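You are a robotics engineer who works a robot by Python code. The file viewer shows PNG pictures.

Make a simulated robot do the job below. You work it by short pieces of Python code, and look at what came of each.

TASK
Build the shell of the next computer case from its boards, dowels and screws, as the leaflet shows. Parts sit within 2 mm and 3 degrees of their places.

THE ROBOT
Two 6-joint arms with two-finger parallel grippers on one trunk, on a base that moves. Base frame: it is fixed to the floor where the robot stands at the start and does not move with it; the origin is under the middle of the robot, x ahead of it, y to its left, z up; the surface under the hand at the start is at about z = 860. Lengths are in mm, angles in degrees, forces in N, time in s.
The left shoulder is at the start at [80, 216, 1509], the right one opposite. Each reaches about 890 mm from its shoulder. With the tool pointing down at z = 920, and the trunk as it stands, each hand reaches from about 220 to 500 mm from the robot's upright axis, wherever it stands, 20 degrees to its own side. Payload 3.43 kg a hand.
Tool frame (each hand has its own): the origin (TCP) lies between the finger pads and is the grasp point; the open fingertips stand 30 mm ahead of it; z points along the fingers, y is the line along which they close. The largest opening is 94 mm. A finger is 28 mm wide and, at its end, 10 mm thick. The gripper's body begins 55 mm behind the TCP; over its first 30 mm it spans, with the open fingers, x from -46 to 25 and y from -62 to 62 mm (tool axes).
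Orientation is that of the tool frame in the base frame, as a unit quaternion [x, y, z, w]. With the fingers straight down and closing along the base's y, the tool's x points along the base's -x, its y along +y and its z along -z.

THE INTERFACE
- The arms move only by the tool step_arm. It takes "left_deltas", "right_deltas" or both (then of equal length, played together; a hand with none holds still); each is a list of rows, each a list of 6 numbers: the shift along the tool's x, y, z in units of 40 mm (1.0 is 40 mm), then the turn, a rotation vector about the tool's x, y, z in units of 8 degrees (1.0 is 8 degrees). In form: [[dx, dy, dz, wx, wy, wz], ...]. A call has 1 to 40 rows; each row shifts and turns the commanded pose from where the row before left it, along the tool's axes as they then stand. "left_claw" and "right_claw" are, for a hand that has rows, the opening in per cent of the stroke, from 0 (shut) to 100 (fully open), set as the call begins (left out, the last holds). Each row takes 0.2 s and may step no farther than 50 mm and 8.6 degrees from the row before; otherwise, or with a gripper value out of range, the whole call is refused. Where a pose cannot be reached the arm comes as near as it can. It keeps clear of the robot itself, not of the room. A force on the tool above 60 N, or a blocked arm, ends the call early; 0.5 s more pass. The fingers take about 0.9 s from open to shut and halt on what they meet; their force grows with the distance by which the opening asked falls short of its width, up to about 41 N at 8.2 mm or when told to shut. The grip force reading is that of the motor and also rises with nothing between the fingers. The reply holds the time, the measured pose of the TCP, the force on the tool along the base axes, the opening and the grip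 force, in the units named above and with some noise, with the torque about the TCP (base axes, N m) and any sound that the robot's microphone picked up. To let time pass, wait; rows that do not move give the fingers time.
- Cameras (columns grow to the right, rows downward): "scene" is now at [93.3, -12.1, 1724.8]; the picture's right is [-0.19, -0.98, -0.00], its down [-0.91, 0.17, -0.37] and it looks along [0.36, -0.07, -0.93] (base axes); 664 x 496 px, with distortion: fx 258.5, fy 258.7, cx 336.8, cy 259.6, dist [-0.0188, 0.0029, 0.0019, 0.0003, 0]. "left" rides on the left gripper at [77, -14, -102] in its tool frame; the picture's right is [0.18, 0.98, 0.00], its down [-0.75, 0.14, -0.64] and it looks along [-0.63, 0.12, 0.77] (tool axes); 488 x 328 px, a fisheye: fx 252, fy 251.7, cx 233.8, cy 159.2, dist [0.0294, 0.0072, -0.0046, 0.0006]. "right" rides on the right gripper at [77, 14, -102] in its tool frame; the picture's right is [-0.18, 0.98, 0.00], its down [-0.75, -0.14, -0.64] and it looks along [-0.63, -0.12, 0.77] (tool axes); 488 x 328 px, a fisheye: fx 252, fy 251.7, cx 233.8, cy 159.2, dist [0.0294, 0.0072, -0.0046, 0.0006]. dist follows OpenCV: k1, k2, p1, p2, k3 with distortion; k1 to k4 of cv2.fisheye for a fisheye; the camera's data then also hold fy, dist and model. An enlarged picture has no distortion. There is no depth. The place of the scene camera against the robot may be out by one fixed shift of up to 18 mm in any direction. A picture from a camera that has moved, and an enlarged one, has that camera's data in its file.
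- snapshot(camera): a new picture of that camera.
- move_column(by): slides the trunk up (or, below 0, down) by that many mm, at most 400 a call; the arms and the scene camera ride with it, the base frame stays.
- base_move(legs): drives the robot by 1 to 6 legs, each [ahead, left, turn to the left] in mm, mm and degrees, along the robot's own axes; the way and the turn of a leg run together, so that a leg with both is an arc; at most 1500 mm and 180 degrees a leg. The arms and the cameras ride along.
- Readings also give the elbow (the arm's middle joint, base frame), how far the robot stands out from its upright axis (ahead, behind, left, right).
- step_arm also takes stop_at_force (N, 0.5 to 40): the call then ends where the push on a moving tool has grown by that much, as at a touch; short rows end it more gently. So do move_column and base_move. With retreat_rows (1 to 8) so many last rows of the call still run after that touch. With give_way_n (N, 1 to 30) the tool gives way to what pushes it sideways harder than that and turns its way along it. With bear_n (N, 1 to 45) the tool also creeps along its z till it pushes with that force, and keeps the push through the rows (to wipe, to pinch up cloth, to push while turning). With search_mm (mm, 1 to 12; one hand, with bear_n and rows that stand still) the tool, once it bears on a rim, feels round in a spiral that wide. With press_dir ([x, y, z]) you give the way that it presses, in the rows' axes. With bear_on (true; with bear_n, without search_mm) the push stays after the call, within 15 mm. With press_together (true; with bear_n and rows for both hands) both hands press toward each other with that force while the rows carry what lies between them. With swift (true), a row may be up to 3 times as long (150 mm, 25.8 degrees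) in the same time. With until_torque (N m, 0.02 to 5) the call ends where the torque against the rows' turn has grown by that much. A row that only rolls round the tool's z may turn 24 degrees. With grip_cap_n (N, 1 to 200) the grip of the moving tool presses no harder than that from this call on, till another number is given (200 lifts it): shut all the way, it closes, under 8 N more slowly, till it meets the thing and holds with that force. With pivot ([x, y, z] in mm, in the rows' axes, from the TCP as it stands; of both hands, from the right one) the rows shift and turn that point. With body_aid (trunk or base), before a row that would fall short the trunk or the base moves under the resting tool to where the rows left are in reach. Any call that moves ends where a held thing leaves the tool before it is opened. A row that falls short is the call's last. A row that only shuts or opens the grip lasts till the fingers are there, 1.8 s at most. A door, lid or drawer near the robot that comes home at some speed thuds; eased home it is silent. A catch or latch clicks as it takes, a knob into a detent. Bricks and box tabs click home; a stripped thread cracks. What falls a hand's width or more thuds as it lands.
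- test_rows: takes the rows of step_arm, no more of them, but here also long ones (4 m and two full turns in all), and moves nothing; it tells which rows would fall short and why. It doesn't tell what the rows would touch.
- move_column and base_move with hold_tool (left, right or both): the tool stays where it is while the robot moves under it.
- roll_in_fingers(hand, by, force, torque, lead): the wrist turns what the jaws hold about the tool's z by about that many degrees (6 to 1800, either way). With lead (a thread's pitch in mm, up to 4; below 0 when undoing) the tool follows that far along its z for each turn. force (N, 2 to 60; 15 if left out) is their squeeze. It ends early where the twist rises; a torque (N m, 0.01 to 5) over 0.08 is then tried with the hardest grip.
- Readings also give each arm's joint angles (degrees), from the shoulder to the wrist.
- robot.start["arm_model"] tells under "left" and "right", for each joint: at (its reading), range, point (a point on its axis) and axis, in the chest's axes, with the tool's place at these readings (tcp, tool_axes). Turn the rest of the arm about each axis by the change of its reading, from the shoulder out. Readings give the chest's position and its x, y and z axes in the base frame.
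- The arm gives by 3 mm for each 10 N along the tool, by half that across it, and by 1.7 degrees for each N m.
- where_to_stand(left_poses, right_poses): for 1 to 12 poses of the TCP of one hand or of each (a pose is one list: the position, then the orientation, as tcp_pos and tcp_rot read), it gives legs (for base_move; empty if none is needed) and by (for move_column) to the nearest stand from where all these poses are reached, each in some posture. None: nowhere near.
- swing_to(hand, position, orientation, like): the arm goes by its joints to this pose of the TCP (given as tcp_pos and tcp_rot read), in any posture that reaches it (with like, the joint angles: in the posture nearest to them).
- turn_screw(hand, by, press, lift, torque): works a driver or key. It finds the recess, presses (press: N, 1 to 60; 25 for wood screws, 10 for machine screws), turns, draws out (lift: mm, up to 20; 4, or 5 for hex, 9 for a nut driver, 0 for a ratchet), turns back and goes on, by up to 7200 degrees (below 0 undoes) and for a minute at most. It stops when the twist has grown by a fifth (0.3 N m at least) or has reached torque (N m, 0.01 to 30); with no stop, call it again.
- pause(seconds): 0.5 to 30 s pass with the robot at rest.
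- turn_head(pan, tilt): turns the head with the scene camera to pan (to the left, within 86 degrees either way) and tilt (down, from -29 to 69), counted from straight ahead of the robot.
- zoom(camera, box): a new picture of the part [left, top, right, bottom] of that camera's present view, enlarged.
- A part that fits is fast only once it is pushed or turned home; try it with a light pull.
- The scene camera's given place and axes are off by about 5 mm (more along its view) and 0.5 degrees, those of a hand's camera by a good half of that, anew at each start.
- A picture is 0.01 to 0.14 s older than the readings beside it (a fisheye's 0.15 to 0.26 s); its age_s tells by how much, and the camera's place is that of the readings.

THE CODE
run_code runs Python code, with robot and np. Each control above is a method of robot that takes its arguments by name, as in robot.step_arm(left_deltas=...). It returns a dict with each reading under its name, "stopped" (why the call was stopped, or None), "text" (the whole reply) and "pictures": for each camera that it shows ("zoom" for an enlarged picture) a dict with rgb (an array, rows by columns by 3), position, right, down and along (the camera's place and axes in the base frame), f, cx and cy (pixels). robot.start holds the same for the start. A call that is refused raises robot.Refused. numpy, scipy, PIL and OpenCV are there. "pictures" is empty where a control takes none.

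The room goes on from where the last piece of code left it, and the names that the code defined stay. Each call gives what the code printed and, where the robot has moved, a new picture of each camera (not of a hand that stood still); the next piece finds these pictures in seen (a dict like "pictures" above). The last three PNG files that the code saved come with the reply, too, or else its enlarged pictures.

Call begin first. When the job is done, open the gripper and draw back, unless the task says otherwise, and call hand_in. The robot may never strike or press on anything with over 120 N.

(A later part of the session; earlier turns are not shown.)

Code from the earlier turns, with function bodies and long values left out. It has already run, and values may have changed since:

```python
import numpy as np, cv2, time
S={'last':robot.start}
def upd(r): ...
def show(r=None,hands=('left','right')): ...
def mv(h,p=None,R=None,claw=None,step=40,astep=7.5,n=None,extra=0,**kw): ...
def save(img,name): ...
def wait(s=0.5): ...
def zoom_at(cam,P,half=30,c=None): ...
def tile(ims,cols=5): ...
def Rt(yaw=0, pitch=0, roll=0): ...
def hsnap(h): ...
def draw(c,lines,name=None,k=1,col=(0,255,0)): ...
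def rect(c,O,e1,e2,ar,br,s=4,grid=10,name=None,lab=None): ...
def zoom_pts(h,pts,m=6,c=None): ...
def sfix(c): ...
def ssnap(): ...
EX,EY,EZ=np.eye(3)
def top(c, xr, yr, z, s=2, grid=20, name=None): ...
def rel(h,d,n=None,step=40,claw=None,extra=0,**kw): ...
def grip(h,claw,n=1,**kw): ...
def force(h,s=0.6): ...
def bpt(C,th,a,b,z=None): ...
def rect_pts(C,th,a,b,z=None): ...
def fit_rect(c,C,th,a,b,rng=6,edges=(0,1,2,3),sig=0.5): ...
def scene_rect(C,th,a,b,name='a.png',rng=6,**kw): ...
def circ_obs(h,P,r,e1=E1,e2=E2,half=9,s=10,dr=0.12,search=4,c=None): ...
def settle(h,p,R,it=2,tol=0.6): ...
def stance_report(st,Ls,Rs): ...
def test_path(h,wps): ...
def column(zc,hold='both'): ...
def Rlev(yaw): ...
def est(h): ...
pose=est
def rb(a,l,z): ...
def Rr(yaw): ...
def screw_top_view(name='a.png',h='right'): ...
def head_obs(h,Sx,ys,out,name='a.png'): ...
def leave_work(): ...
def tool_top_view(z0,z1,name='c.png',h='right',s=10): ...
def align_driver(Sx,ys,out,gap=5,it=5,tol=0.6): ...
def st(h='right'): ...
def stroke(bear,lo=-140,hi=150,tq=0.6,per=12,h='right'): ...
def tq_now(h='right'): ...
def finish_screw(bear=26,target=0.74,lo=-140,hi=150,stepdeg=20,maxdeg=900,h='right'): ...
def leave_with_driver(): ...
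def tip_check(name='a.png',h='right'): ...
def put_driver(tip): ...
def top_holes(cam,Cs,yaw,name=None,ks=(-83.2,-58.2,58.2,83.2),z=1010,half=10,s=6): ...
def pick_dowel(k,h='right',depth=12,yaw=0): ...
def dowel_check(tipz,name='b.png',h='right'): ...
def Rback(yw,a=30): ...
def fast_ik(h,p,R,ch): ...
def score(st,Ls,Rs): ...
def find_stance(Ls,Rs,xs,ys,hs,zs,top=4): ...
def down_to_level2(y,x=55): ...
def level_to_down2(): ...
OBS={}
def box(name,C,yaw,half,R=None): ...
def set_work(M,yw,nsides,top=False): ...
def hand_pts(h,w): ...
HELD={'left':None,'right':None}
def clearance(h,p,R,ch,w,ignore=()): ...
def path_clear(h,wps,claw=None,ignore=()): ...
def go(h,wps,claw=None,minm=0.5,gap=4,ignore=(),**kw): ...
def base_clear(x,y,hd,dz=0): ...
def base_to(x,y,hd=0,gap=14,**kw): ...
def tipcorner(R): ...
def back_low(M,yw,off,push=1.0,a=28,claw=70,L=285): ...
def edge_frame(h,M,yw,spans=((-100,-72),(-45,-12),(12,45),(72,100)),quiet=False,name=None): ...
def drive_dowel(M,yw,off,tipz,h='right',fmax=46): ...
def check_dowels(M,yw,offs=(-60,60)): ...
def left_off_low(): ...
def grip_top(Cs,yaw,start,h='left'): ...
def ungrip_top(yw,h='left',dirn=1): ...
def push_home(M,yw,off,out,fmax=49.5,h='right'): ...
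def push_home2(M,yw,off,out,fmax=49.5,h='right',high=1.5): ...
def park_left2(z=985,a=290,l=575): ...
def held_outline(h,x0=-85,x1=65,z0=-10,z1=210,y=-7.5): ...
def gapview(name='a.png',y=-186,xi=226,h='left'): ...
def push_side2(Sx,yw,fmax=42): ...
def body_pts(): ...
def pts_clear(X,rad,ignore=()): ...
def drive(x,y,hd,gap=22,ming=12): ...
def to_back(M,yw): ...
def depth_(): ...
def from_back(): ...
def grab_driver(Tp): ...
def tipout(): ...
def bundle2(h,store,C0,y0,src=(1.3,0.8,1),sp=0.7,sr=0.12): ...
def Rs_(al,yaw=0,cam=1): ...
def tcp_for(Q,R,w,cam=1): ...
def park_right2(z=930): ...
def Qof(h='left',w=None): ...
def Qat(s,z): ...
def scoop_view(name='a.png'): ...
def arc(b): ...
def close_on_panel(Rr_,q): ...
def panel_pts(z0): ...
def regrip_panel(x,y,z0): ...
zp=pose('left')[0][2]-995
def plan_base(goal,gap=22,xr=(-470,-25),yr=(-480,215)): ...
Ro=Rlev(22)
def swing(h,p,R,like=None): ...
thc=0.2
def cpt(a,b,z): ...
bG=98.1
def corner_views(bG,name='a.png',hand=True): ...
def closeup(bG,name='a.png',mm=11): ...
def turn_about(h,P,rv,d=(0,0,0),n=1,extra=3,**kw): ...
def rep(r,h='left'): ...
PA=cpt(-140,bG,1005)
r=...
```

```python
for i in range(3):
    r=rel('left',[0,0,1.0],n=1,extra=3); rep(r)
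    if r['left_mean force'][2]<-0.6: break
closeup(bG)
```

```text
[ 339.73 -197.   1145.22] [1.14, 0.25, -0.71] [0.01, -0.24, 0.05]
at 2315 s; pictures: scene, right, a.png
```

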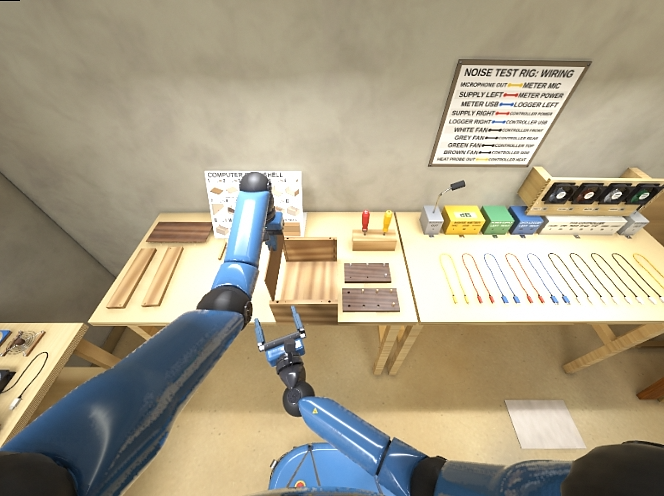

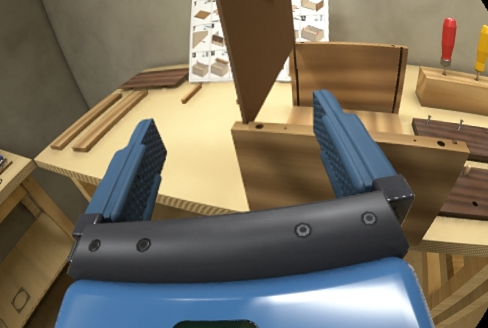

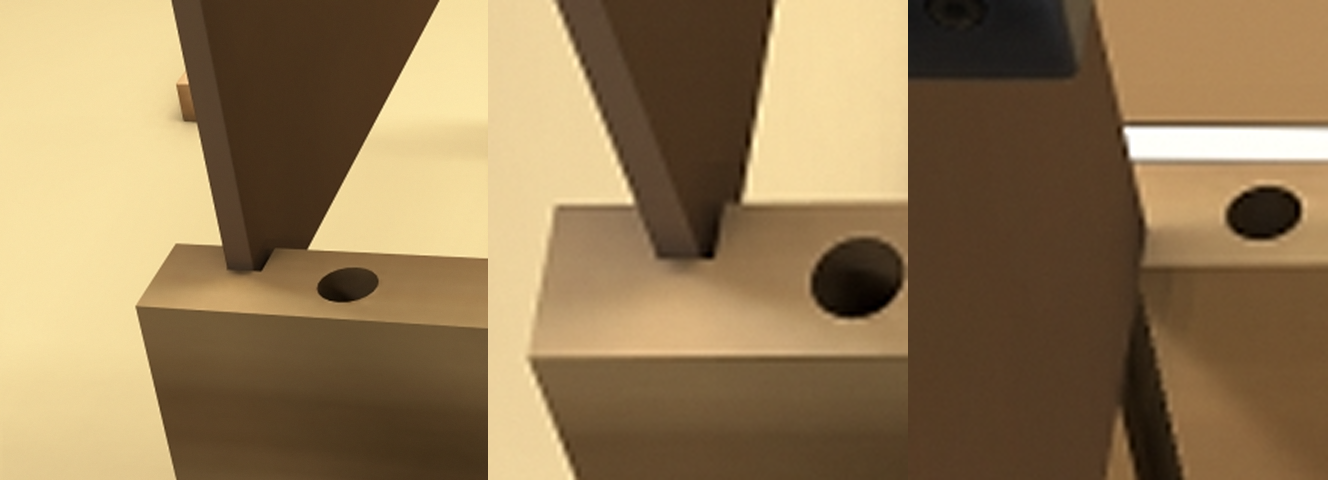

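```python
def Bview(bG):
    zs=sfix(zoom_at('scene',cpt(138,bG,1011),20,ssnap()))['rgb']; h_,w_=zs.shape[:2]; return cv2.resize(zs[h_//2-40:h_//2+35,w_//2-25:w_//2+55],None,fx=4,fy=4,interpolation=cv2.INTER_CUBIC)
ims=[Bview(bG)]
for i in range(4):
    r=turn_about('left',PA,[0,0,0.08]); rep(r); ims.append(Bview(bG))
    if abs(r['left_wrist_torque'][1])<0.17 and r['left_mean force'][2]<-1.1: break
save(tile(ims,5),'a.png')
```

```text
[ 339.71 -196.94 1145.2 ] [1.44, -0.04, -0.8] [-0.02, -0.17, 0.03] 
[ 339.71 -196.94 1145.2 ] [1.3, -0.26, -1.0] [-0.02, -0.12, 0.04] 
[ 340.2  -196.68 1145.52] [0.87, -0.98, -1.38] [-0.08, -0.17, 0.08] 
[ 340.2  -196.62 1145.52] [1.51, -0.46, -1.05] [-0.09, -0.15, 0.08]
at 2319 s; pictures: scene, a.png
```

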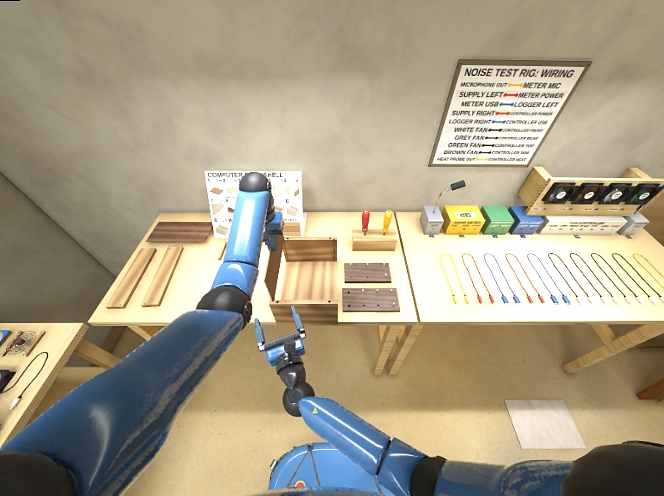

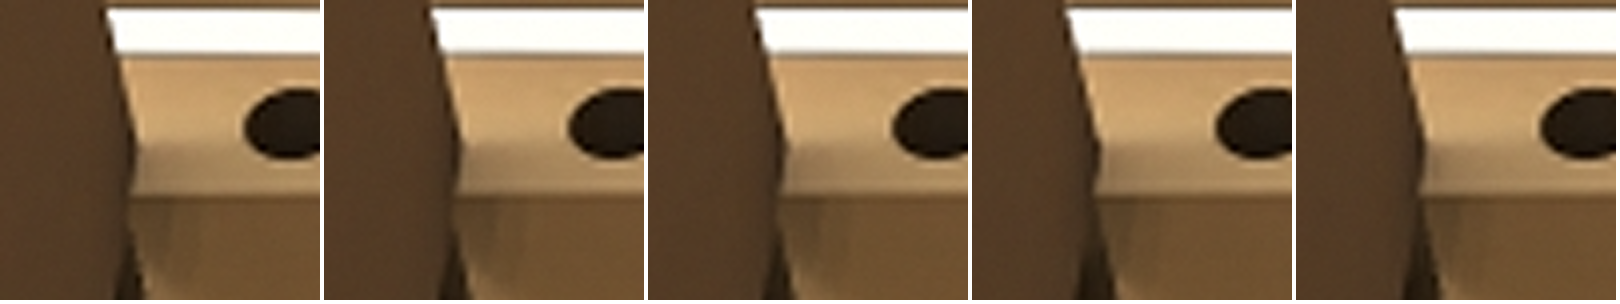

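```python
ims=[]
for i in range(2):
    r=turn_about('left',PA,[0,0,0.07]); rep(r); ims.append(Bview(bG))
for i in range(3):
    r=rel('left',[0,0,-1.2],n=1,extra=3); rep(r); ims.append(Bview(bG))
    if r['left_mean force'][2]>0.5: break
save(tile(ims,5),'a.png')
```

```text
[ 340.2  -196.65 1145.52] [1.07, -0.84, -1.03] [-0.1, -0.17, 0.07] 
[ 340.2  -196.64 1145.52] [1.1, -0.65, -1.25] [-0.09, -0.17, 0.1] 
[ 340.31 -196.05 1144.61] [1.71, -0.46, -0.3] [-0.04, -0.08, 0.1] 
[ 340.36 -196.8  1142.66] [1.84, -0.13, -0.21] [-0.01, -0.16, 0.11] 
[ 340.82 -196.95 1142.04] [1.68, -0.17, 0.06] [-0.05, -0.13, 0.09]
at 2323 s; pictures: scene, left, a.png
```

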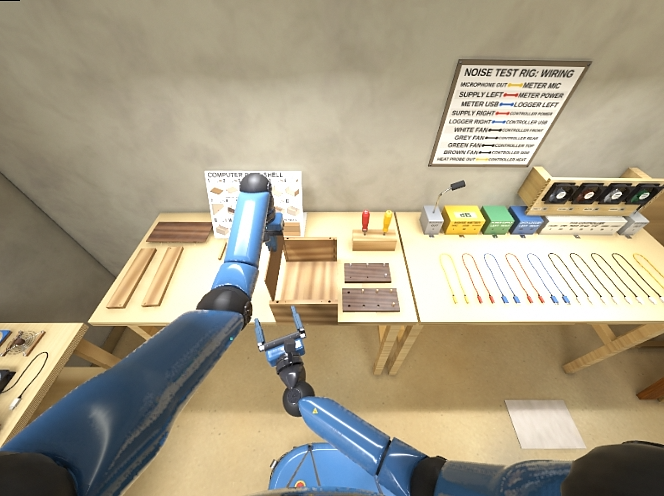

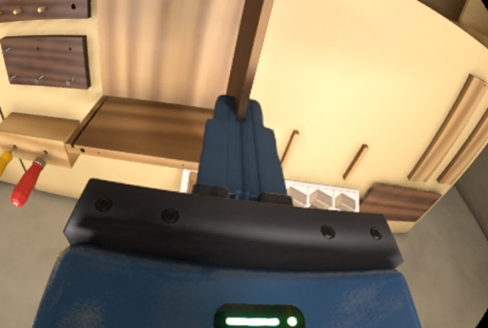

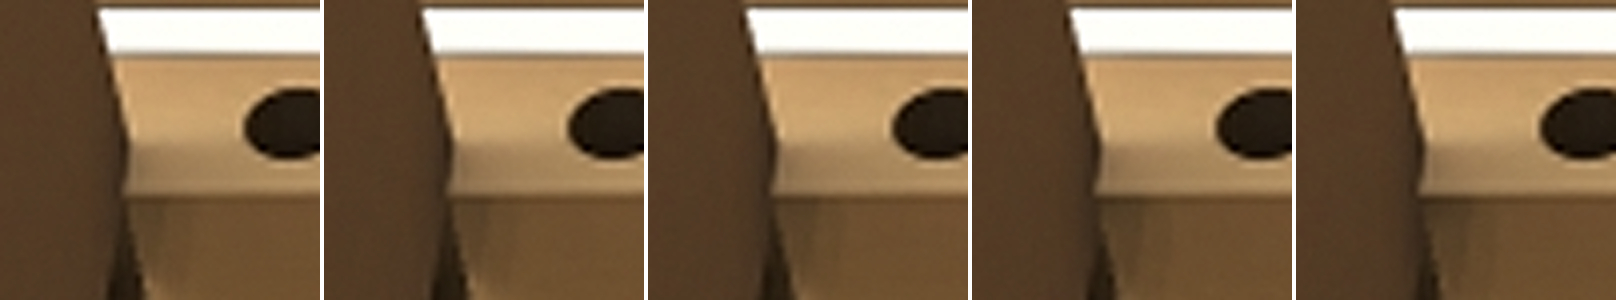

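```python
go('right',((90,-290,1045),Rlev(30)))
def slide_down(zend,step=8,fmax=6):
    F=np.zeros(3);T=np.zeros(3)
    for i in range(40):
        p,R=pose('left'); dz=min(step,p[2]-zend)
        if dz<0.7: break
        re=np.degrees((Rt(thc)*R.inv()).as_rotvec()); rv=np.array([np.clip(re[0]*0.5,-0.4,0.4),np.clip(re[1]*0.8,-1,1),np.clip(T[2]*1.0,-0.2,0.2)])
        lat=np.clip(F[:2]*0.3,-0.8,0.8)*(np.abs(F[:2])>0.7)
        r=turn_about('left',p+R.apply([0,0,zp+135]),rv,[lat[0],lat[1],-dz],n=max(2,int(dz/3)),extra=3,stop_at_force=fmax); F=np.array(r.get('left_mean force',r['left_wrist_force']));T=np.array(r['left_wrist_torque']); rep(r)
        if r['stopped'] or F[2]>3.5: break
slide_down(1132,4); slide_down(1100,8); closeup(bG)
```

```text
[ 341.99 -195.93 1137.32] [1.57, -0.71, -0.78] [-0.04, -0.11, 0.06] 
[ 344.62 -196.08 1133.85] [0.54, -0.27, -1.6] [-0.04, -0.1, -0.06] 
[ 344.1  -196.16 1131.91] [-0.14, -0.06, -1.04] [-0.03, -0.05, 0.0] 
[ 344.68 -195.13 1123.26] [0.82, -0.25, -1.34] [0.03, -0.02, 0.02] 
[ 344.9  -196.07 1115.43] [0.13, -0.34, -1.42] [0.01, 0.02, -0.02] 
[ 345.4  -196.86 1107.89] [-0.3, -0.4, -0.75] [-0.01, 0.04, 0.0] 
[ 344.39 -197.12 1100.82] [-0.62, -0.25, -0.99] [0.0, 0.06, 0.01] 
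[ 345.37 -195.98 1099.48] [-1.08, 0.05, -1.28] [-0.03, 0.17, -0.06]
at 2335 s; pictures: scene, right, left, a.png
```

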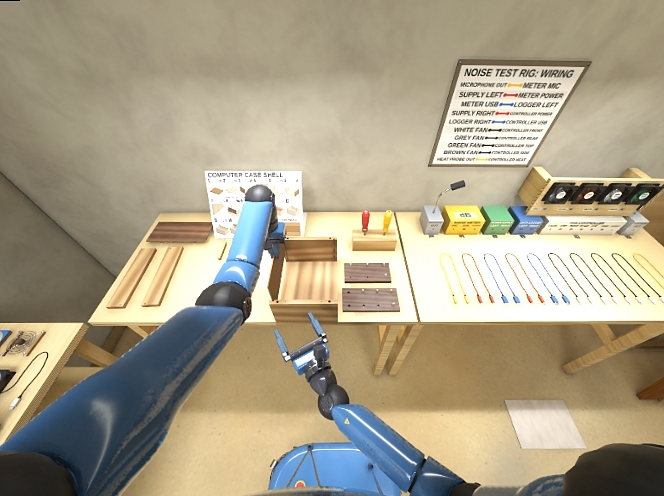

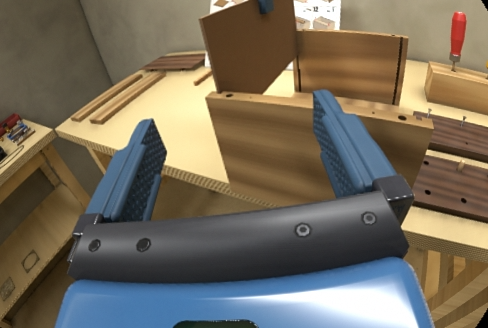

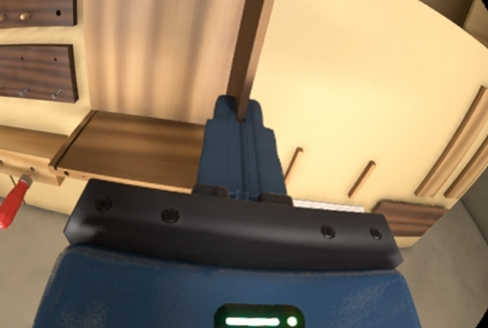

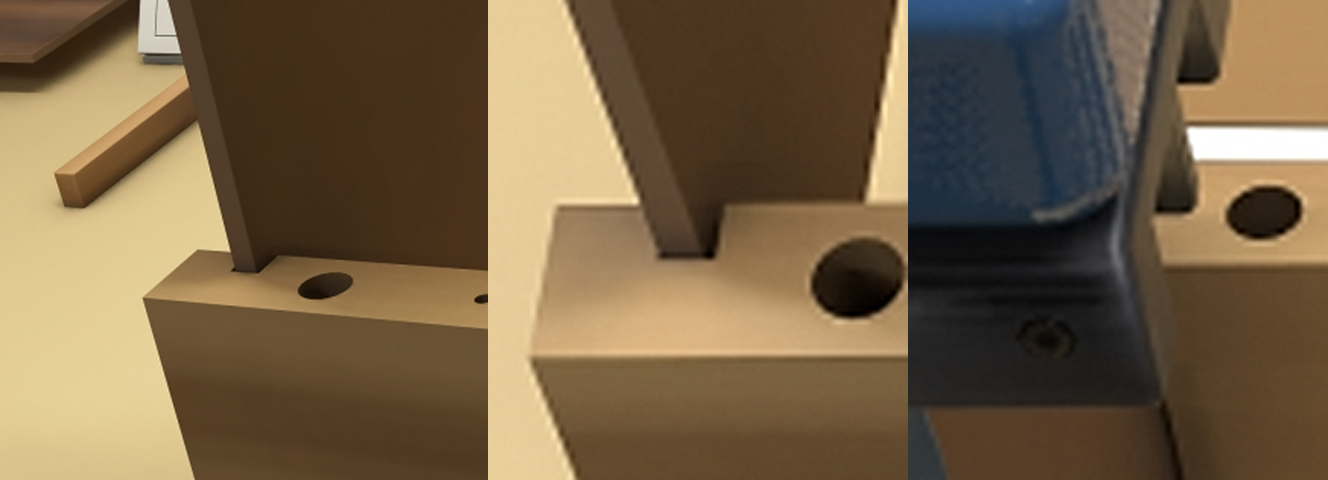

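```python
print(test_path('left',[((345,-196,1010),Rt(thc))]))
slide_down(1020,10)
for i in range(8):
    r=rel('left',[0,0,-1.5],n=1,extra=3); rep(r)
    if r['left_mean force'][2]>5: break
closeup(bG)
```

```text
every row is in reach
[ 344.1  -196.07 1089.53] [-0.52, -0.37, -1.23] [-0.01, 0.06, -0.01] 
[ 345.37 -195.78 1080.63] [-0.71, -0.28, -1.24] [-0.01, 0.12, 0.0] 
[ 344.88 -195.46 1070.44] [0.27, -0.09, -0.91] [-0.03, -0.03, -0.06] 
[ 345.7  -195.61 1061.08] [-1.62, -0.33, -1.01] [-0.03, -0.06, -0.01] 
[ 345.6  -195.53 1050.68] [-0.31, -0.09, -1.34] [-0.02, 0.0, -0.07] 
[ 344.8  -195.64 1040.42] [0.37, -0.07, -1.51] [-0.04, -0.02, -0.02] 
[ 344.02 -195.98 1030.13] [2.75, -0.08, -0.52] [-0.01, 0.03, 0.02] 
[ 345.25 -196.33 1020.64] [-0.25, -0.34, -1.17] [0.01, -0.01, -0.02] 
[ 344.53 -195.82 1017.78] [-0.05, -0.15, -1.45] [-0.01, 0.06, 0.01] 
[ 345.44 -195.74 1016.83] [-1.53, 0.06, -0.99] [0.0, 0.02, -0.02] 
[ 345.33 -196.23 1016.32] [-0.89, 0.37, -1.25] [0.03, 0.09, -0.01] 
[ 345.31 -195.77 1015.69] [-3.78, -0.69, 0.78] [-0.04, -0.06, -0.01] 
[ 345.2  -196.07 1015.58] [-5.31, -0.09, 2.21] [0.0, 0.03, 0.0] 
[ 345.18 -196.13 1015.84] [-4.83, 0.11, 6.27] [-0.03, 0.04, 0.06]
at 2352 s; pictures: scene, right, left, a.png
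```

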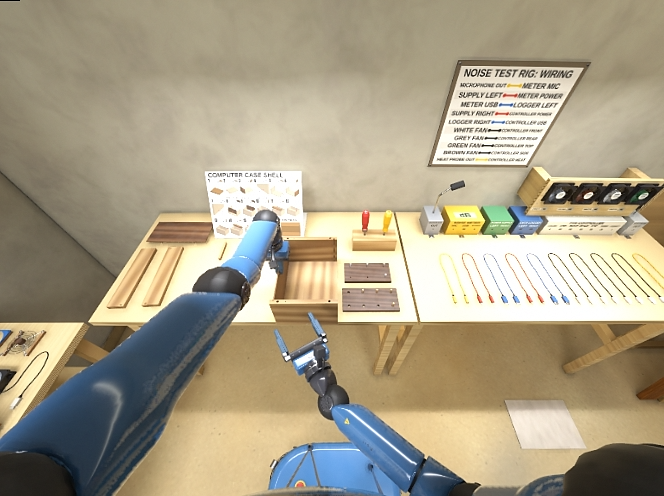

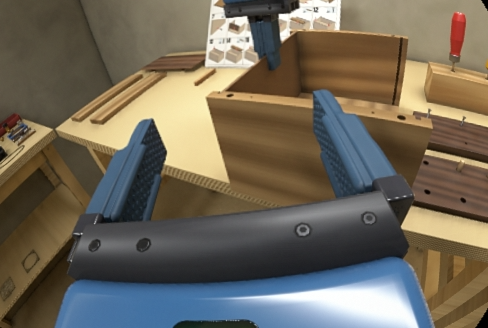

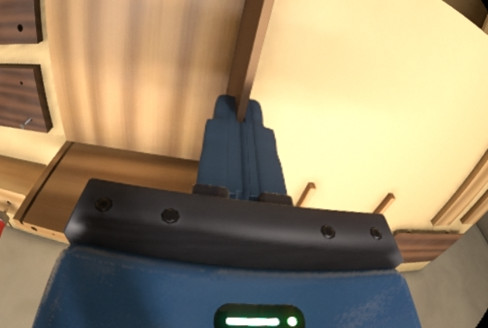

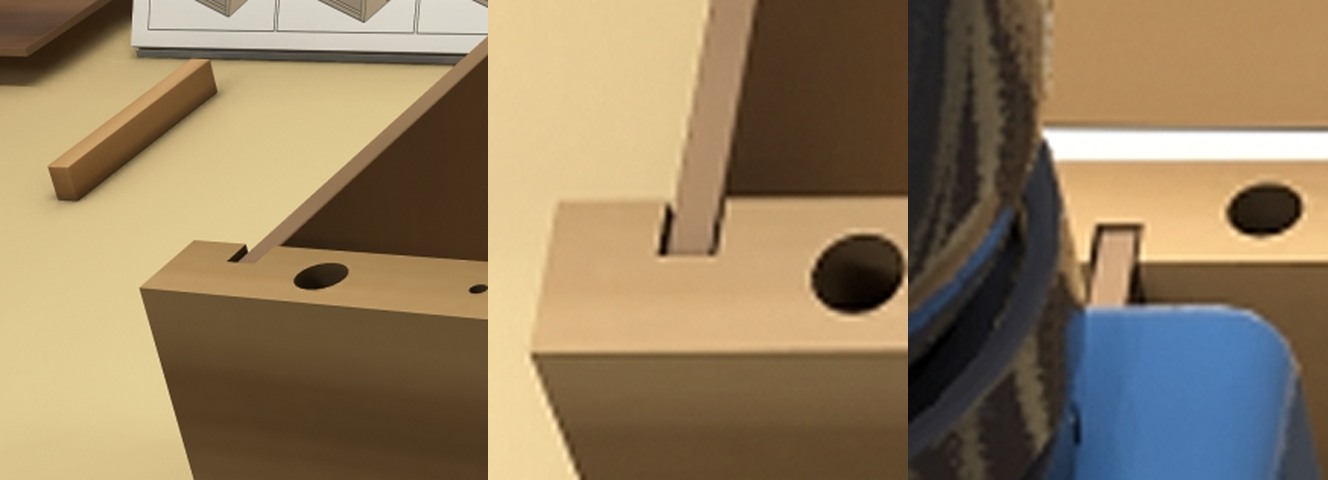

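```python
rel('left',[-0.5,0,3],n=1,extra=1); grip('left',30,2); r=rel('left',[0,0,55],n=6,stop_at_force=4); assert not r['stopped']
HELD['left']=None; box('front',cpt(0,98.1,942.5),thc,[141,2,67.5])
def right_unobserve():
    go('right',[((60,-330,1050),Ro),((40,-400,1010),Rt(200,-40)),((25,-470,985),Rt(175)),(rb(380,-200,985),Rr(90)),(rb(300,-420,960),Rr(0)),park_right2()])
right_unobserve()
go('left',(rb(640,190,1075),Rt(0)),claw=100)
drive(-110,110,0); wait()
CP2,thP2=scene_rect(np.array([662,350,879.]),0,135,281,'a.png')
c=hsnap('left'); save(c['rgb'],'b.png'); show()
```

```text
grip left 28.3 0.0  
path [(-348.0, -389.0, 0.0), (-348.0, -389.0, 0.0), (-110, 110, 0)] 22
base [-103.1   97.9    0.3] [-102.2, 94.7, 0.2]
rect [668.1  343.51 879.  ] -0.75 n 52 med 0.2
t 2375.2 stopped: None
  left [535.5, 287.5, 1075.7] x [-1.0, 0.006, -0.002] z [0.002, -0.004, -1.0] F [0.0, 0.0, 0.5] T [0.01, 0.01, -0.01] w 93.8 g 0.2
  right [125.4, -492.5, 929.9] x [-0.35, 0.937, 0.004] z [-0.002, 0.004, -1.0] F [-0.5, 0.2, 0.0] T [0.0, 0.05, 0.02] w 93.8 g 0.1
at 2375 s; pictures: scene, right, left, a.png, b.png
```

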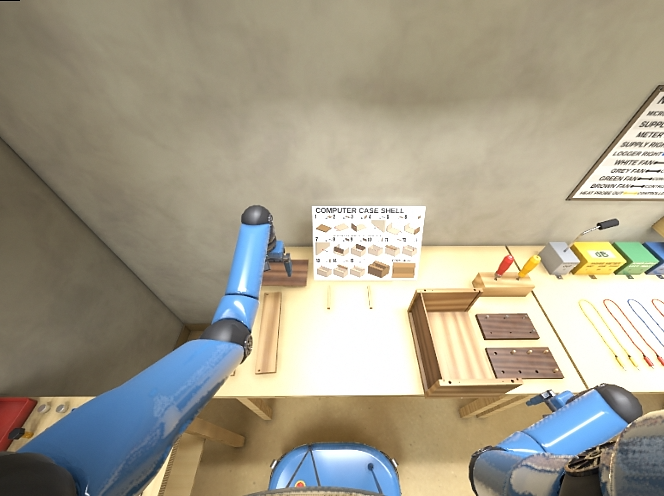

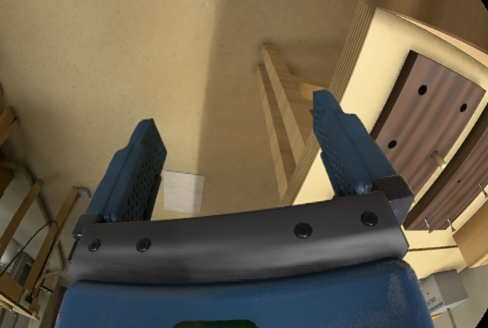

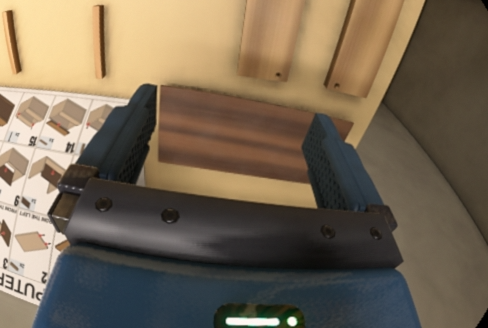

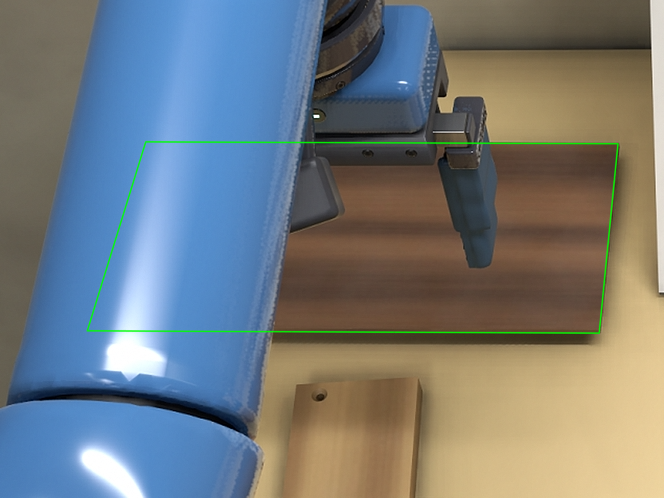

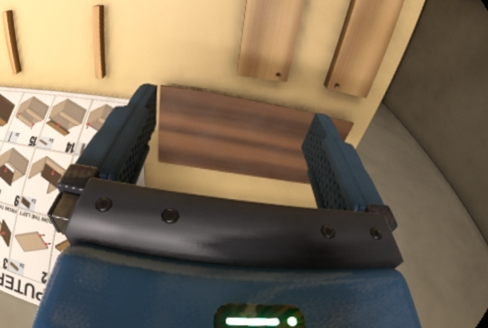

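```python
go('left',((520,345,1075),Rt(0))); wait(); c=hsnap('left')
z=zoom_pts('left',[[500,190,875],[500,520,875],[740,190,875],[740,520,875]],2,c)
top(z,(480,750),(190,530),877,3,10,'a.png')
CP2,thP2=fit_rect(z,CP2,thP2,135,281,4); draw(z,[rect_pts(CP2,thP2,135,281)],'b.png',1.5);
```

```text
rect [668.05 340.28 879.  ] -1.07 n 75 med 0.15
at 2377 s; pictures: scene, left, a.png, b.png
```

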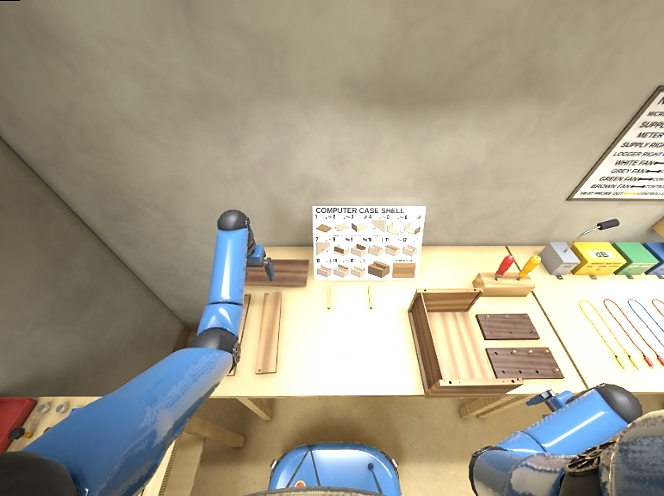

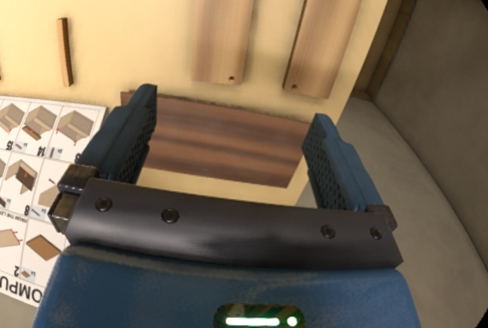

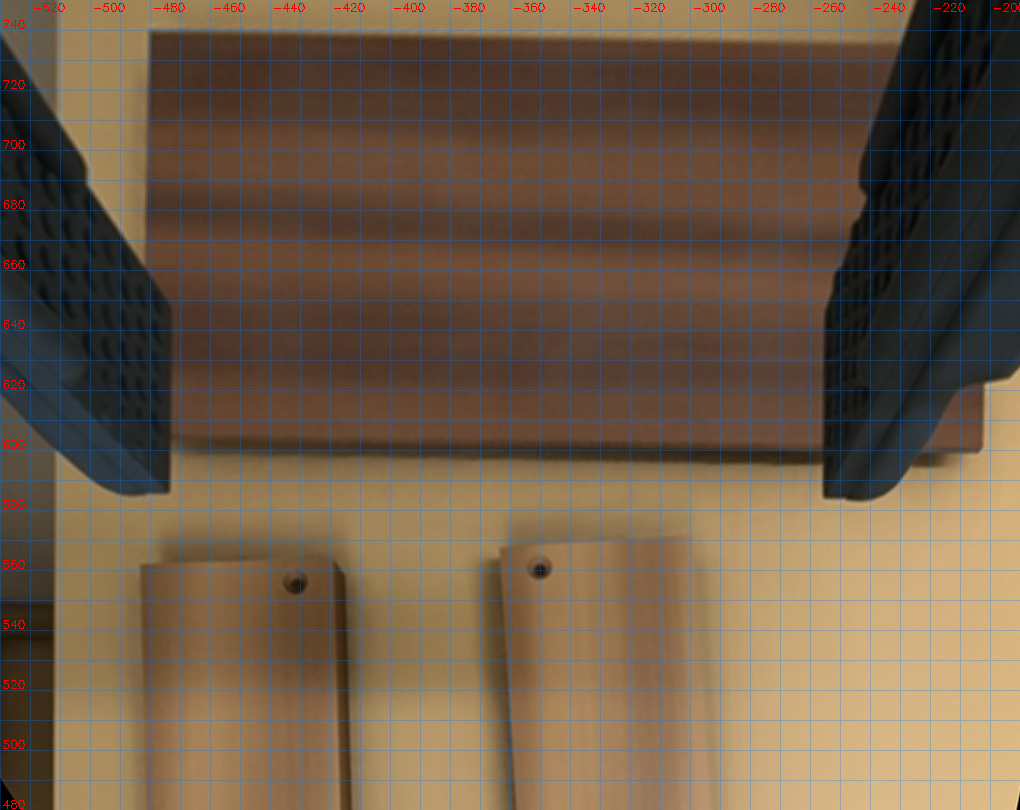

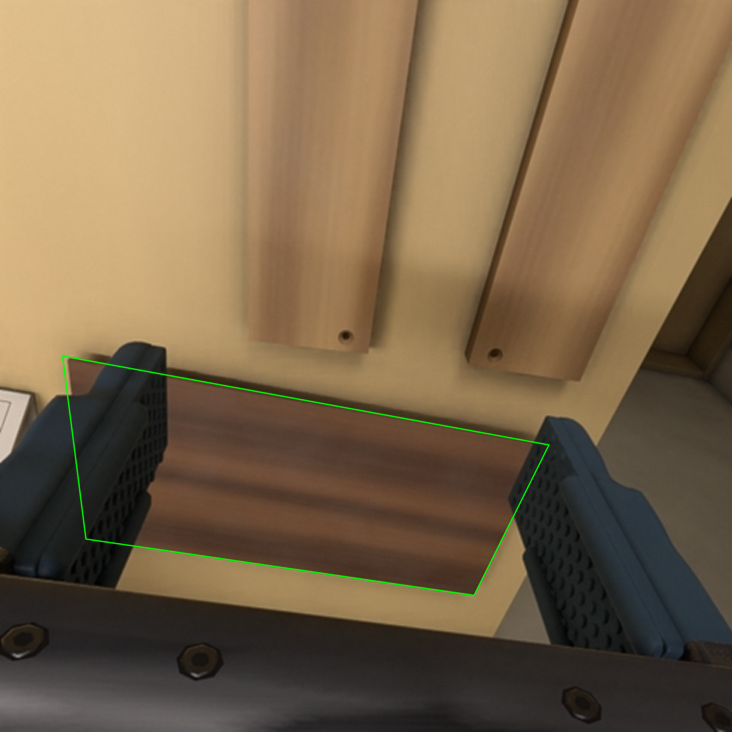

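```python
go('left',((440,385,1040),Rt(0))); wait(); c=hsnap('left'); ims=[]
G={'R2f':(561,350),'R1f':(556,432)}; H={}
for k,g in G.items():
    o=circ_obs('left',[g[0],g[1],875],4.1,half=10,s=8,search=5,c=c); H[k]=o['P']; ims.append(o['im']); print(k,o['P'],o['r'],o['sc'])
go('left',((360,380,1000),Rt(-150))); wait(); c=hsnap('left')
top(c,(230,420),(260,500),875,4,10,'b.png'); save(tile(ims),'a.png')
```

```text
R2f [562.41 349.89 875.  ] 4.192358973400578 0.0636080801486969
R1f [557.64 432.03 875.  ] 4.193552104940406 0.0607127845287323
at 2383 s; pictures: scene, left, b.png, a.png
```

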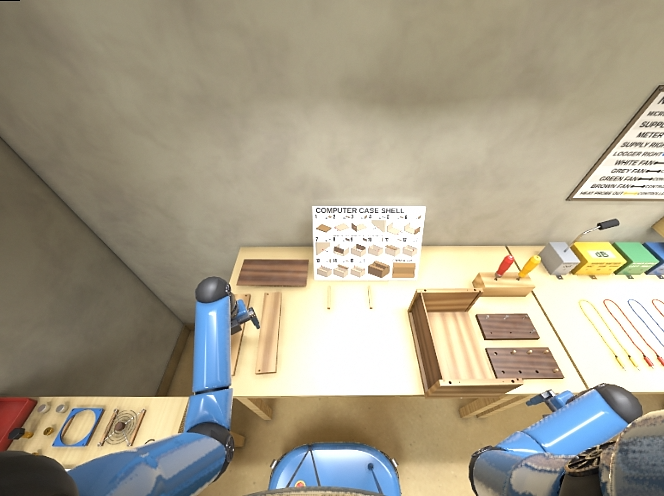

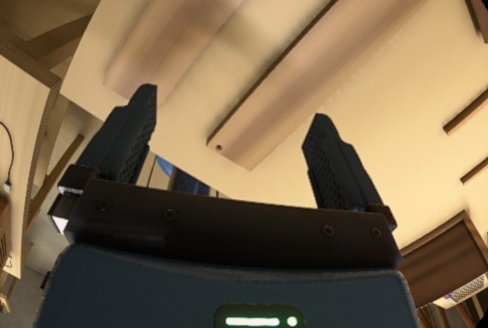

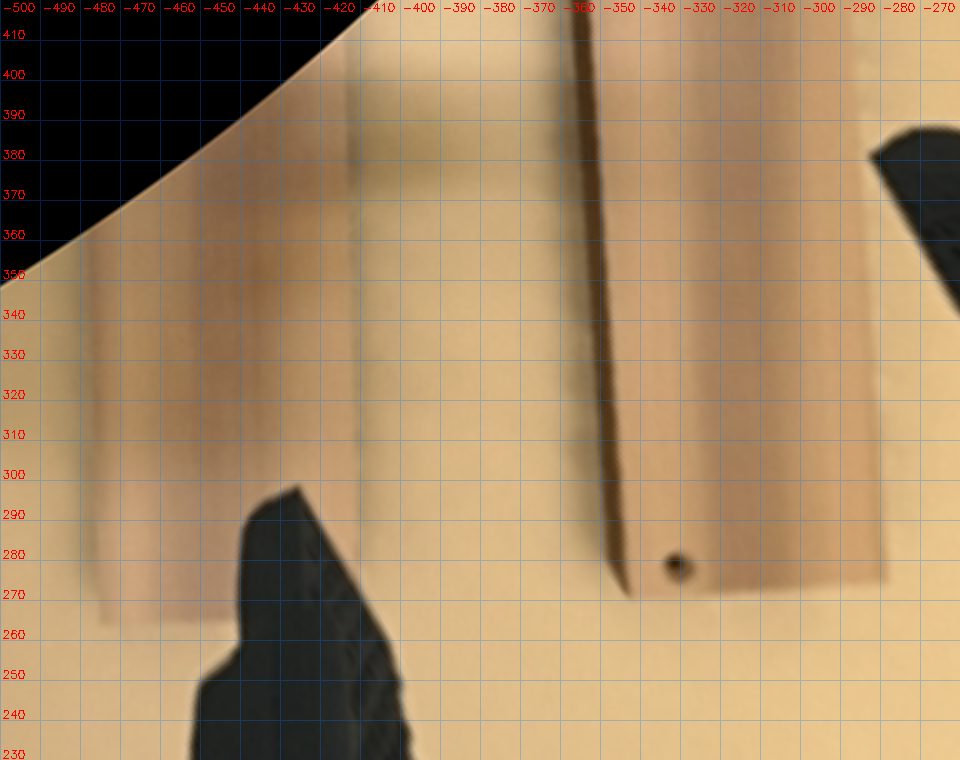

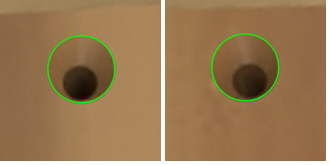

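```python
o=circ_obs('left',[278.2,330.3,875],4.15,half=10,s=8,search=4,c=c); H['R2n']=o['P']; print(o['P'],o['r'],o['sc'])
def rail_from(n_,f_,side):
    d=f_-n_; th=np.degrees(np.arctan2(d[1],d[0])); print('length',np.linalg.norm(d),'yaw',th); return bpt((n_+f_)/2,th,0,-side*19.7),th
CR2,thR2=rail_from(H['R2n'],H['R2f'],1); print(CR2)
OBS.pop('rails'); box('R1',[414,446,867.5],1.3,[150,32.5,7.5]); box('P2',[668,341,869.5],-1.07,[68,141,9.5])
R=Rt(thR2); P=np.array([CR2[0],CR2[1],893.])
go('left',[((400,340,985),Rt(-70)),(P+[0,0,40],R)],claw=100); settle('left',P+[0,0,40],R,1)
r=mv('left',P,R,n=10,stop_at_force=3); assert not r['stopped']; settle('left',P,R,2)
grip('left',0,2); print(force('left'),S['last']['left_wrist_torque'])
r=rel('left',[0,0,30],n=5); print(force('left'),S['last']['left_wrist_torque'])
```

```text
[278.06 329.35 875.  ] 4.1785304839808415 0.0782855972647667
length 285.094276230339 yaw 4.131249526940328
[421.65 319.97 875.  ]
  grip left 64.6 40.8  
[-0.01  0.19  0.97] [-0.07, 0.0, 0.0]
[-0.36 -0.24 -1.85] [0.01, -0.01, -0.01]
at 2399 s; pictures: scene, left, 5677_zoom.png
```

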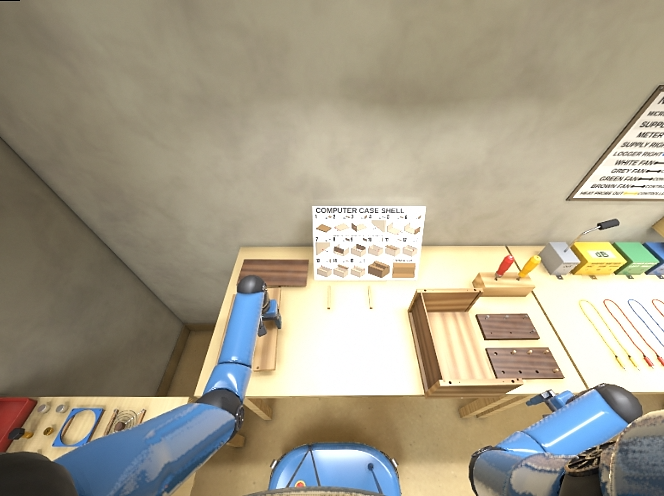

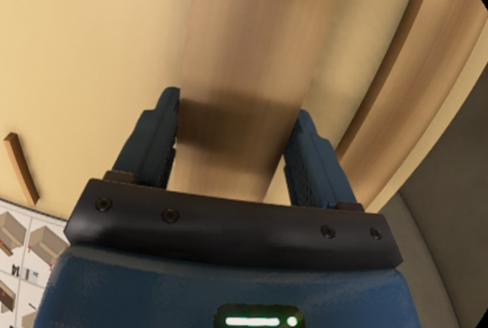

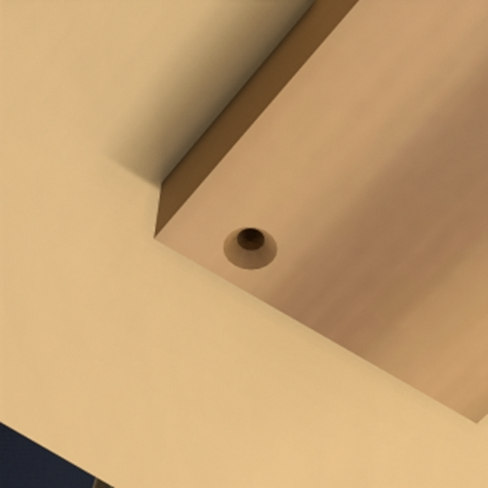

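```python
HELD['left']=np.array([[x,y,33] for x in np.linspace(-150,150,11) for y in(-32.5,32.5)])
go('left',((410,195,915),Rt(0))); mv('left',(410,195,898),Rt(0),n=4)
r=rel('left',[0,0,-9],n=9,stop_at_force=3); wait(); print(pose('left')[0],S['last']['left_mean force'])
grip('left',100,2); HELD['left']=None; r=rel('left',[0,0,50],n=5); box('R2',[410,195,867.5],0,[150,32.5,7.5])
R=Rs_(12,-1.07); Ls=[(tcp_for((570,341,871),R,94),R),(tcp_for((622,341,871),R,94),R),((595,341,905),R),((540,341,1000),Rs_(30)),((530,341,1035),Rs_(55))]
for s_ in [(-60,200,0,1330),(-60,200,0,1280),(-100,200,0,1300),(-60,200,-15,1300),(-60,150,0,1300),(-60,200,10,1330),(-60,215,15,1330)]: stance_report(s_,Ls,[])
```

```text
> stopped in row 8 (left hand): the force on the tool changed by as much as was asked; the commanded pose now lies on the row's line, as far along as the tool got 
[408.83 197.91 892.88] [-0.37, -0.1, -1.63]
  grip left 93.4 0.1  
(-60, 200, 0, 1330)
   l [550.0, 341.0, 923.0] [([-12, -3, 100, -31, -22, -59], 47), ([-12, -3, 100, 149, 22, 121], 15)] wrist(robot) [410.0, 145.0]
   l [602.0, 341.0, 923.0] [([-10, 5, 90, -28, -20, -61], 57), ([-10, 5, 90, 152, 20, 119], 12)] wrist(robot) [462.0, 145.0]
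   l [595, 341, 905] [([-11, 4, 88, -34, -17, -56], 59), ([-11, 4, 88, 146, 17, 124], 18)] wrist(robot) [455.0, 145.0]
   l [540, 341, 1000] [([-12, 4, 117, -12, -62, -78], 30)] wrist(robot) [422.0, 141.0]
   l [530, 341, 1035] [([-11, 19, 117, -6, -102, -82], 13)] wrist(robot) [472.0, 141.0]
(-60, 200, 0, 1280)
   l [550.0, 341.0, 923.0] [([-12, -2, 108, -22, -30, -68], 39), ([-12, -2, 108, 158, 30, 112], 6)] wrist(robot) [410.0, 145.0]
   l [602.0, 341.0, 923.0] [([-10, 6, 99, -20, -28, -70], 48), ([-10, 6, 99, 160, 28, 110], 4)] wrist(robot) [462.0, 145.0]
   l [595, 341, 905] [([-11, 4, 97, -23, -25, -67], 50), ([-11, 4, 97, 157, 25, 113], 7)] wrist(robot) [455.0, 145.0]
   l [540, 341, 1000] [([-12, 8, 123, -11, -71, -80], 24)] wrist(robot) [422.0, 141.0]
   l [530, 341, 1035] [([-11, 25, 120, -7, -110, -83], 5)] wrist(robot) [472.0, 141.0]
(-100, 200, 0, 1300)
   l [550.0, 341.0, 923.0] [([-11, 3, 98, -23, -25, -67], 49), ([-11, 3, 98, 157, 25, 113], 7)] wrist(robot) [450.0, 145.0]
   l [602.0, 341.0, 923.0] [([-9, 12, 88, -22, -23, -68], 59), ([-9, 12, 88, 158, 23, 112], 6)] wrist(robot) [502.0, 145.0]
   l [595, 341, 905] [([-10, 10, 86, -25, -20, -64], 61), ([-10, 10, 86, 155, 20, 116], 9)] wrist(robot) [495.0, 145.0]
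   l [540, 341, 1000] [([-11, 11, 113, -11, -66, -80], 34)] wrist(robot) [462.0, 141.0]
   l [530, 341, 1035] [([-10, 27, 111, -6, -103, -83], 12)] wrist(robot) [512.0, 141.0]
(-60, 200, -15, 1300)
   l [550.0, 341.0, 923.0] [([6, -12, 113, -18, -25, -72], 34), ([6, -12, 113, 162, 25, 108], 2)] wrist(robot) [358.0, 246.0]
   l [602.0, 341.0, 923.0] [([8, -4, 106, -15, -25, -75], 41)] wrist(robot) [409.0, 260.0]
   l [595, 341, 905] [([7, -5, 104, -18, -22, -72], 43), ([7, -5, 104, 162, 22, 108], 2)] wrist(robot) [402.0, 257.0]
   l [540, 341, 1000] [([6, -3, 131, -9, -68, -82], 16)] wrist(robot) [372.0, 246.0]
   l [530, 341, 1035] [([7, 16, 130, -5, -111, -85], 4)] wrist(robot) [420.0, 258.0]
(-60, 150, 0, 1300)
   l [550.0, 341.0, 923.0] [([-4, -4, 106, -6, -24, -84], 41)] wrist(robot) [410.0, 195.0]
   l [602.0, 341.0, 923.0] [([-3, 4, 97, -5, -23, -85], 50)] wrist(robot) [462.0, 195.0]
   l [595, 341, 905] [([-3, 3, 95, -6, -20, -84], 52)] wrist(robot) [455.0, 195.0]
   l [540, 341, 1000] [([-4, 5, 122, -4, -67, -86], 25)] wrist(robot) [422.0, 191.0]
   l [530, 341, 1035] [([-4, 22, 120, -2, -107, -88], 8)] wrist(robot) [472.0, 191.0]
(-60, 200, 10, 1330)
   l [550.0, 341.0, 923.0] [([-22, 3, 92, -32, -21, -57], 55), ([-22, 3, 92, 148, 21, 123], 16)] wrist(robot) [429.0, 72.0]
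   l [602.0, 341.0, 923.0] [([-21, 12, 82, -32, -18, -57], 65), ([-21, 12, 82, 148, 18, 123], 16)] wrist(robot) [480.0, 63.0]
   l [595, 341, 905] [([-21, 11, 80, -38, -16, -51], 67), ([-21, 11, 80, 142, 16, 129], 22)] wrist(robot) [473.0, 64.0]
   l [540, 341, 1000] [([-23, 9, 110, -13, -61, -77], 37)] wrist(robot) [441.0, 65.0]
   l [530, 341, 1035] [([-21, 24, 109, -6, -98, -82], 17)] wrist(robot) [490.0, 57.0]
(-60, 215, 15, 1330)
   l [550.0, 341.0, 923.0] [([-29, 7, 88, -38, -21, -52], 59), ([-29, 7, 88, 142, 21, 128], 22)] wrist(robot) [430.0, 20.0]
   l [602.0, 341.0, 923.0] [([-28, 16, 77, -39, -18, -50], 70), ([-28, 16, 77, 141, 18, 130], 23)] wrist(robot) [480.0, 6.0]
   l [595, 341, 905] [([-28, 15, 75, -46, -16, -43], 72), ([-28, 15, 75, 134, 16, 137], 30)] wrist(robot) [473.0, 8.0]
   l [540, 341, 1000] [([-29, 13, 105, -14, -60, -75], 42)] wrist(robot) [441.0, 12.0]
   l [530, 341, 1035] [([-28, 27, 104, -7, -96, -80], 19)] wrist(robot) [489.0, -1.0]
at 2408 s; pictures: scene, left
```

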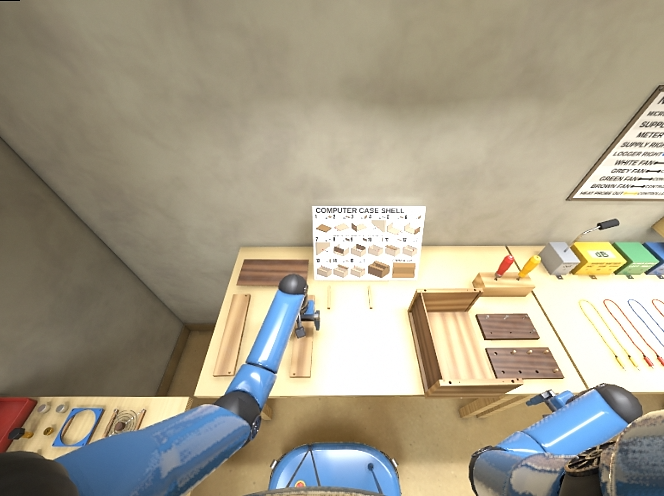

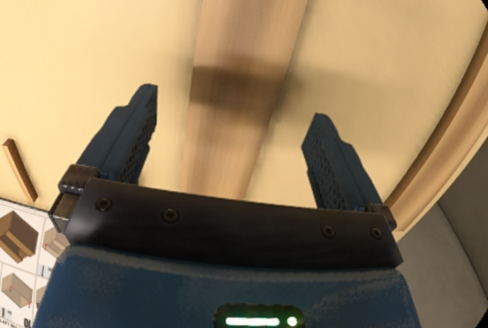

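```python
OBS['R2']=(np.array([409,197.5,867.5]),)+OBS['R2'][1:]
go('left',[((440,260,990),Rt(-60)),((500,300,1035),Rs_(60))])
drive(-105,150,0)
go('left',((520,341,1020),Rs_(45)))
column(1290,'left')
thP2=-1.0; CP2=np.array([668.05,341.5,879]); n1=bpt([0,0,0],thP2,1,0); t1=np.cross(EZ,n1); E1c=CP2-n1*67.5; E1c[2]=875.2; R12=Rs_(12,thP2)
go('left',[(tcp_for(Qat(-40,900),R12,94),R12),(tcp_for(Qat(-18,877),R12,94),R12)],gap=1,step=25); wait(); show(hands=['left']); print(S['last']['left_joint angles'],S['last']['left_elbow'])
E=E1c*[1,1,0]; c=hsnap('left'); z=zoom_pts('left',[E+t1*60+[0,0,855],E-t1*20+[0,0,890],E+t1*60+[0,0,890],E-t1*20+[0,0,855]],6,c)
rect(z,E,-t1,EZ,(-60,20),(855,890),8,5,'a.png'); C_,th_=scene_rect(CP2,thP2,135,281,'b.png')
```

```text
path [(-104.0, 97.0, 0.0), (-104.0, 97.0, 0.0), (-105, 150, 0)] 20.3
base [-103.6  150.     0.3] [-105.4, 148.9, 0.4]
column [-103.8, 146.8, 1290.2] None 
t 2422.0 stopped: None
  left [562.5, 342.5, 929.4] x [0.021, 1.0, -0.003] z [0.978, -0.021, -0.21] F [0.6, 0.9, -0.1] T [-0.01, -0.02, 0.01] w 93.4 g 0.2
[-2.9, 5.2, 0.0, 98.4, -2.8, -25.6, -86.9] [45.7, 363.0, 931.9]
rect [670.05 342.48 879.  ] -0.94 n 95 med 0.27
at 2422 s; pictures: scene, right, left, a.png, b.png
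```

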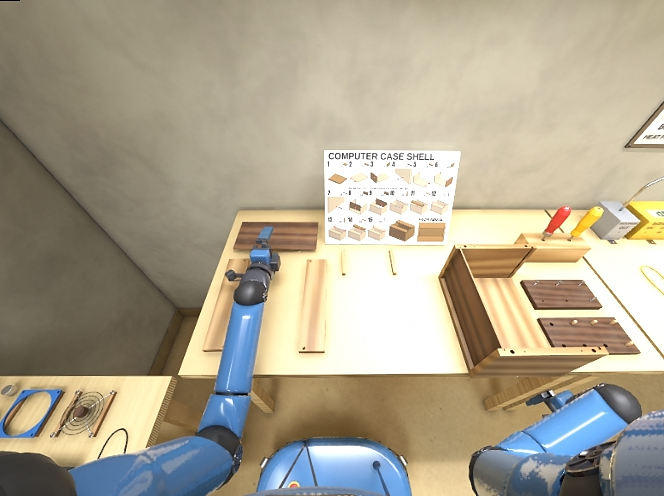

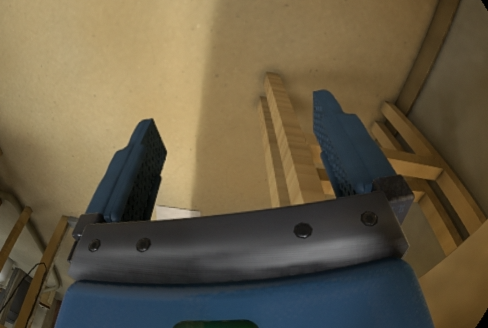

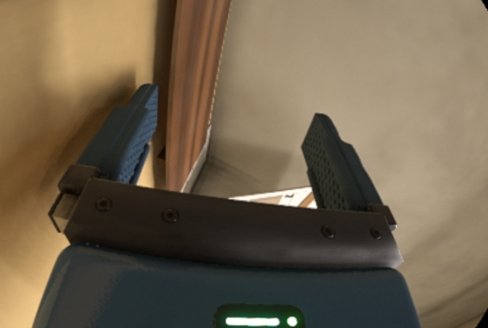

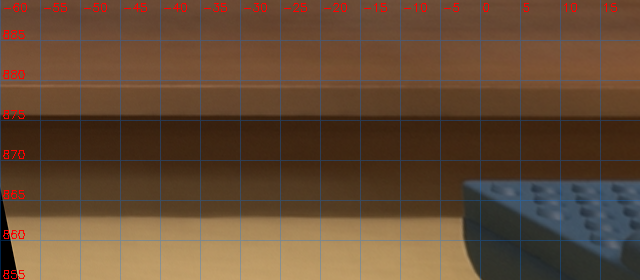

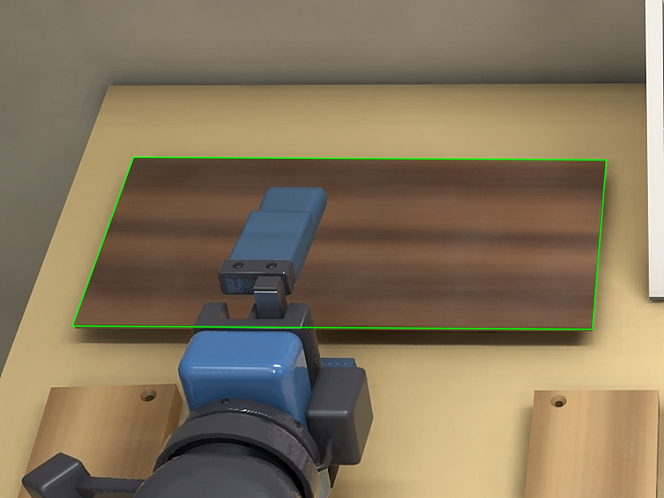

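```python
r=rel('left',[0,0,-10],n=12,stop_at_force=1.5); wait(); print('Q at touch',Qof(),S['last']['left_mean force'])
rel('left',[0,0,0.9],n=1); wait(); q=Qof(); print(q,S['last']['left_mean force'])
d=Qat(8,q[2])-q; d[2]=0; r=rel('left',d,n=9,extra=2); wait(); q=Qof(); print(q,S['last']['left_mean force'])
assert q[2]<872.5
d=Qat(24.5,q[2])-q; d[2]=min(0,870.6-q[2]); r=rel('left',d,n=8,extra=2); wait(); print(Qof(),S['last']['left_mean force'])
scoop_view('b.png')
r=rel('left',n1*2.5+[0,0,22],n=10); wait(); print(Qof(),S['last']['left_mean force']); scoop_view('a.png');
```

```text
> stopped in row 10 (left hand): the force on the tool changed by as much as was asked; the commanded pose now lies on the row's line, as far along as the tool got 
Q at touch [582.01 342.72 870.58] [-0.18, -1.22, 1.14]
[582.48 341.52 872.31] [0.06, 0.05, -0.02]
[608.18 342.73 872.22] [-0.11, -0.22, -0.01]
[623.28 342.4  870.44] [-1.95, 0.22, 1.17]
[628.61 342.84 891.9 ] [-0.31, -0.41, -0.46]
at 2435 s; pictures: scene, left, b.png, a.png
```

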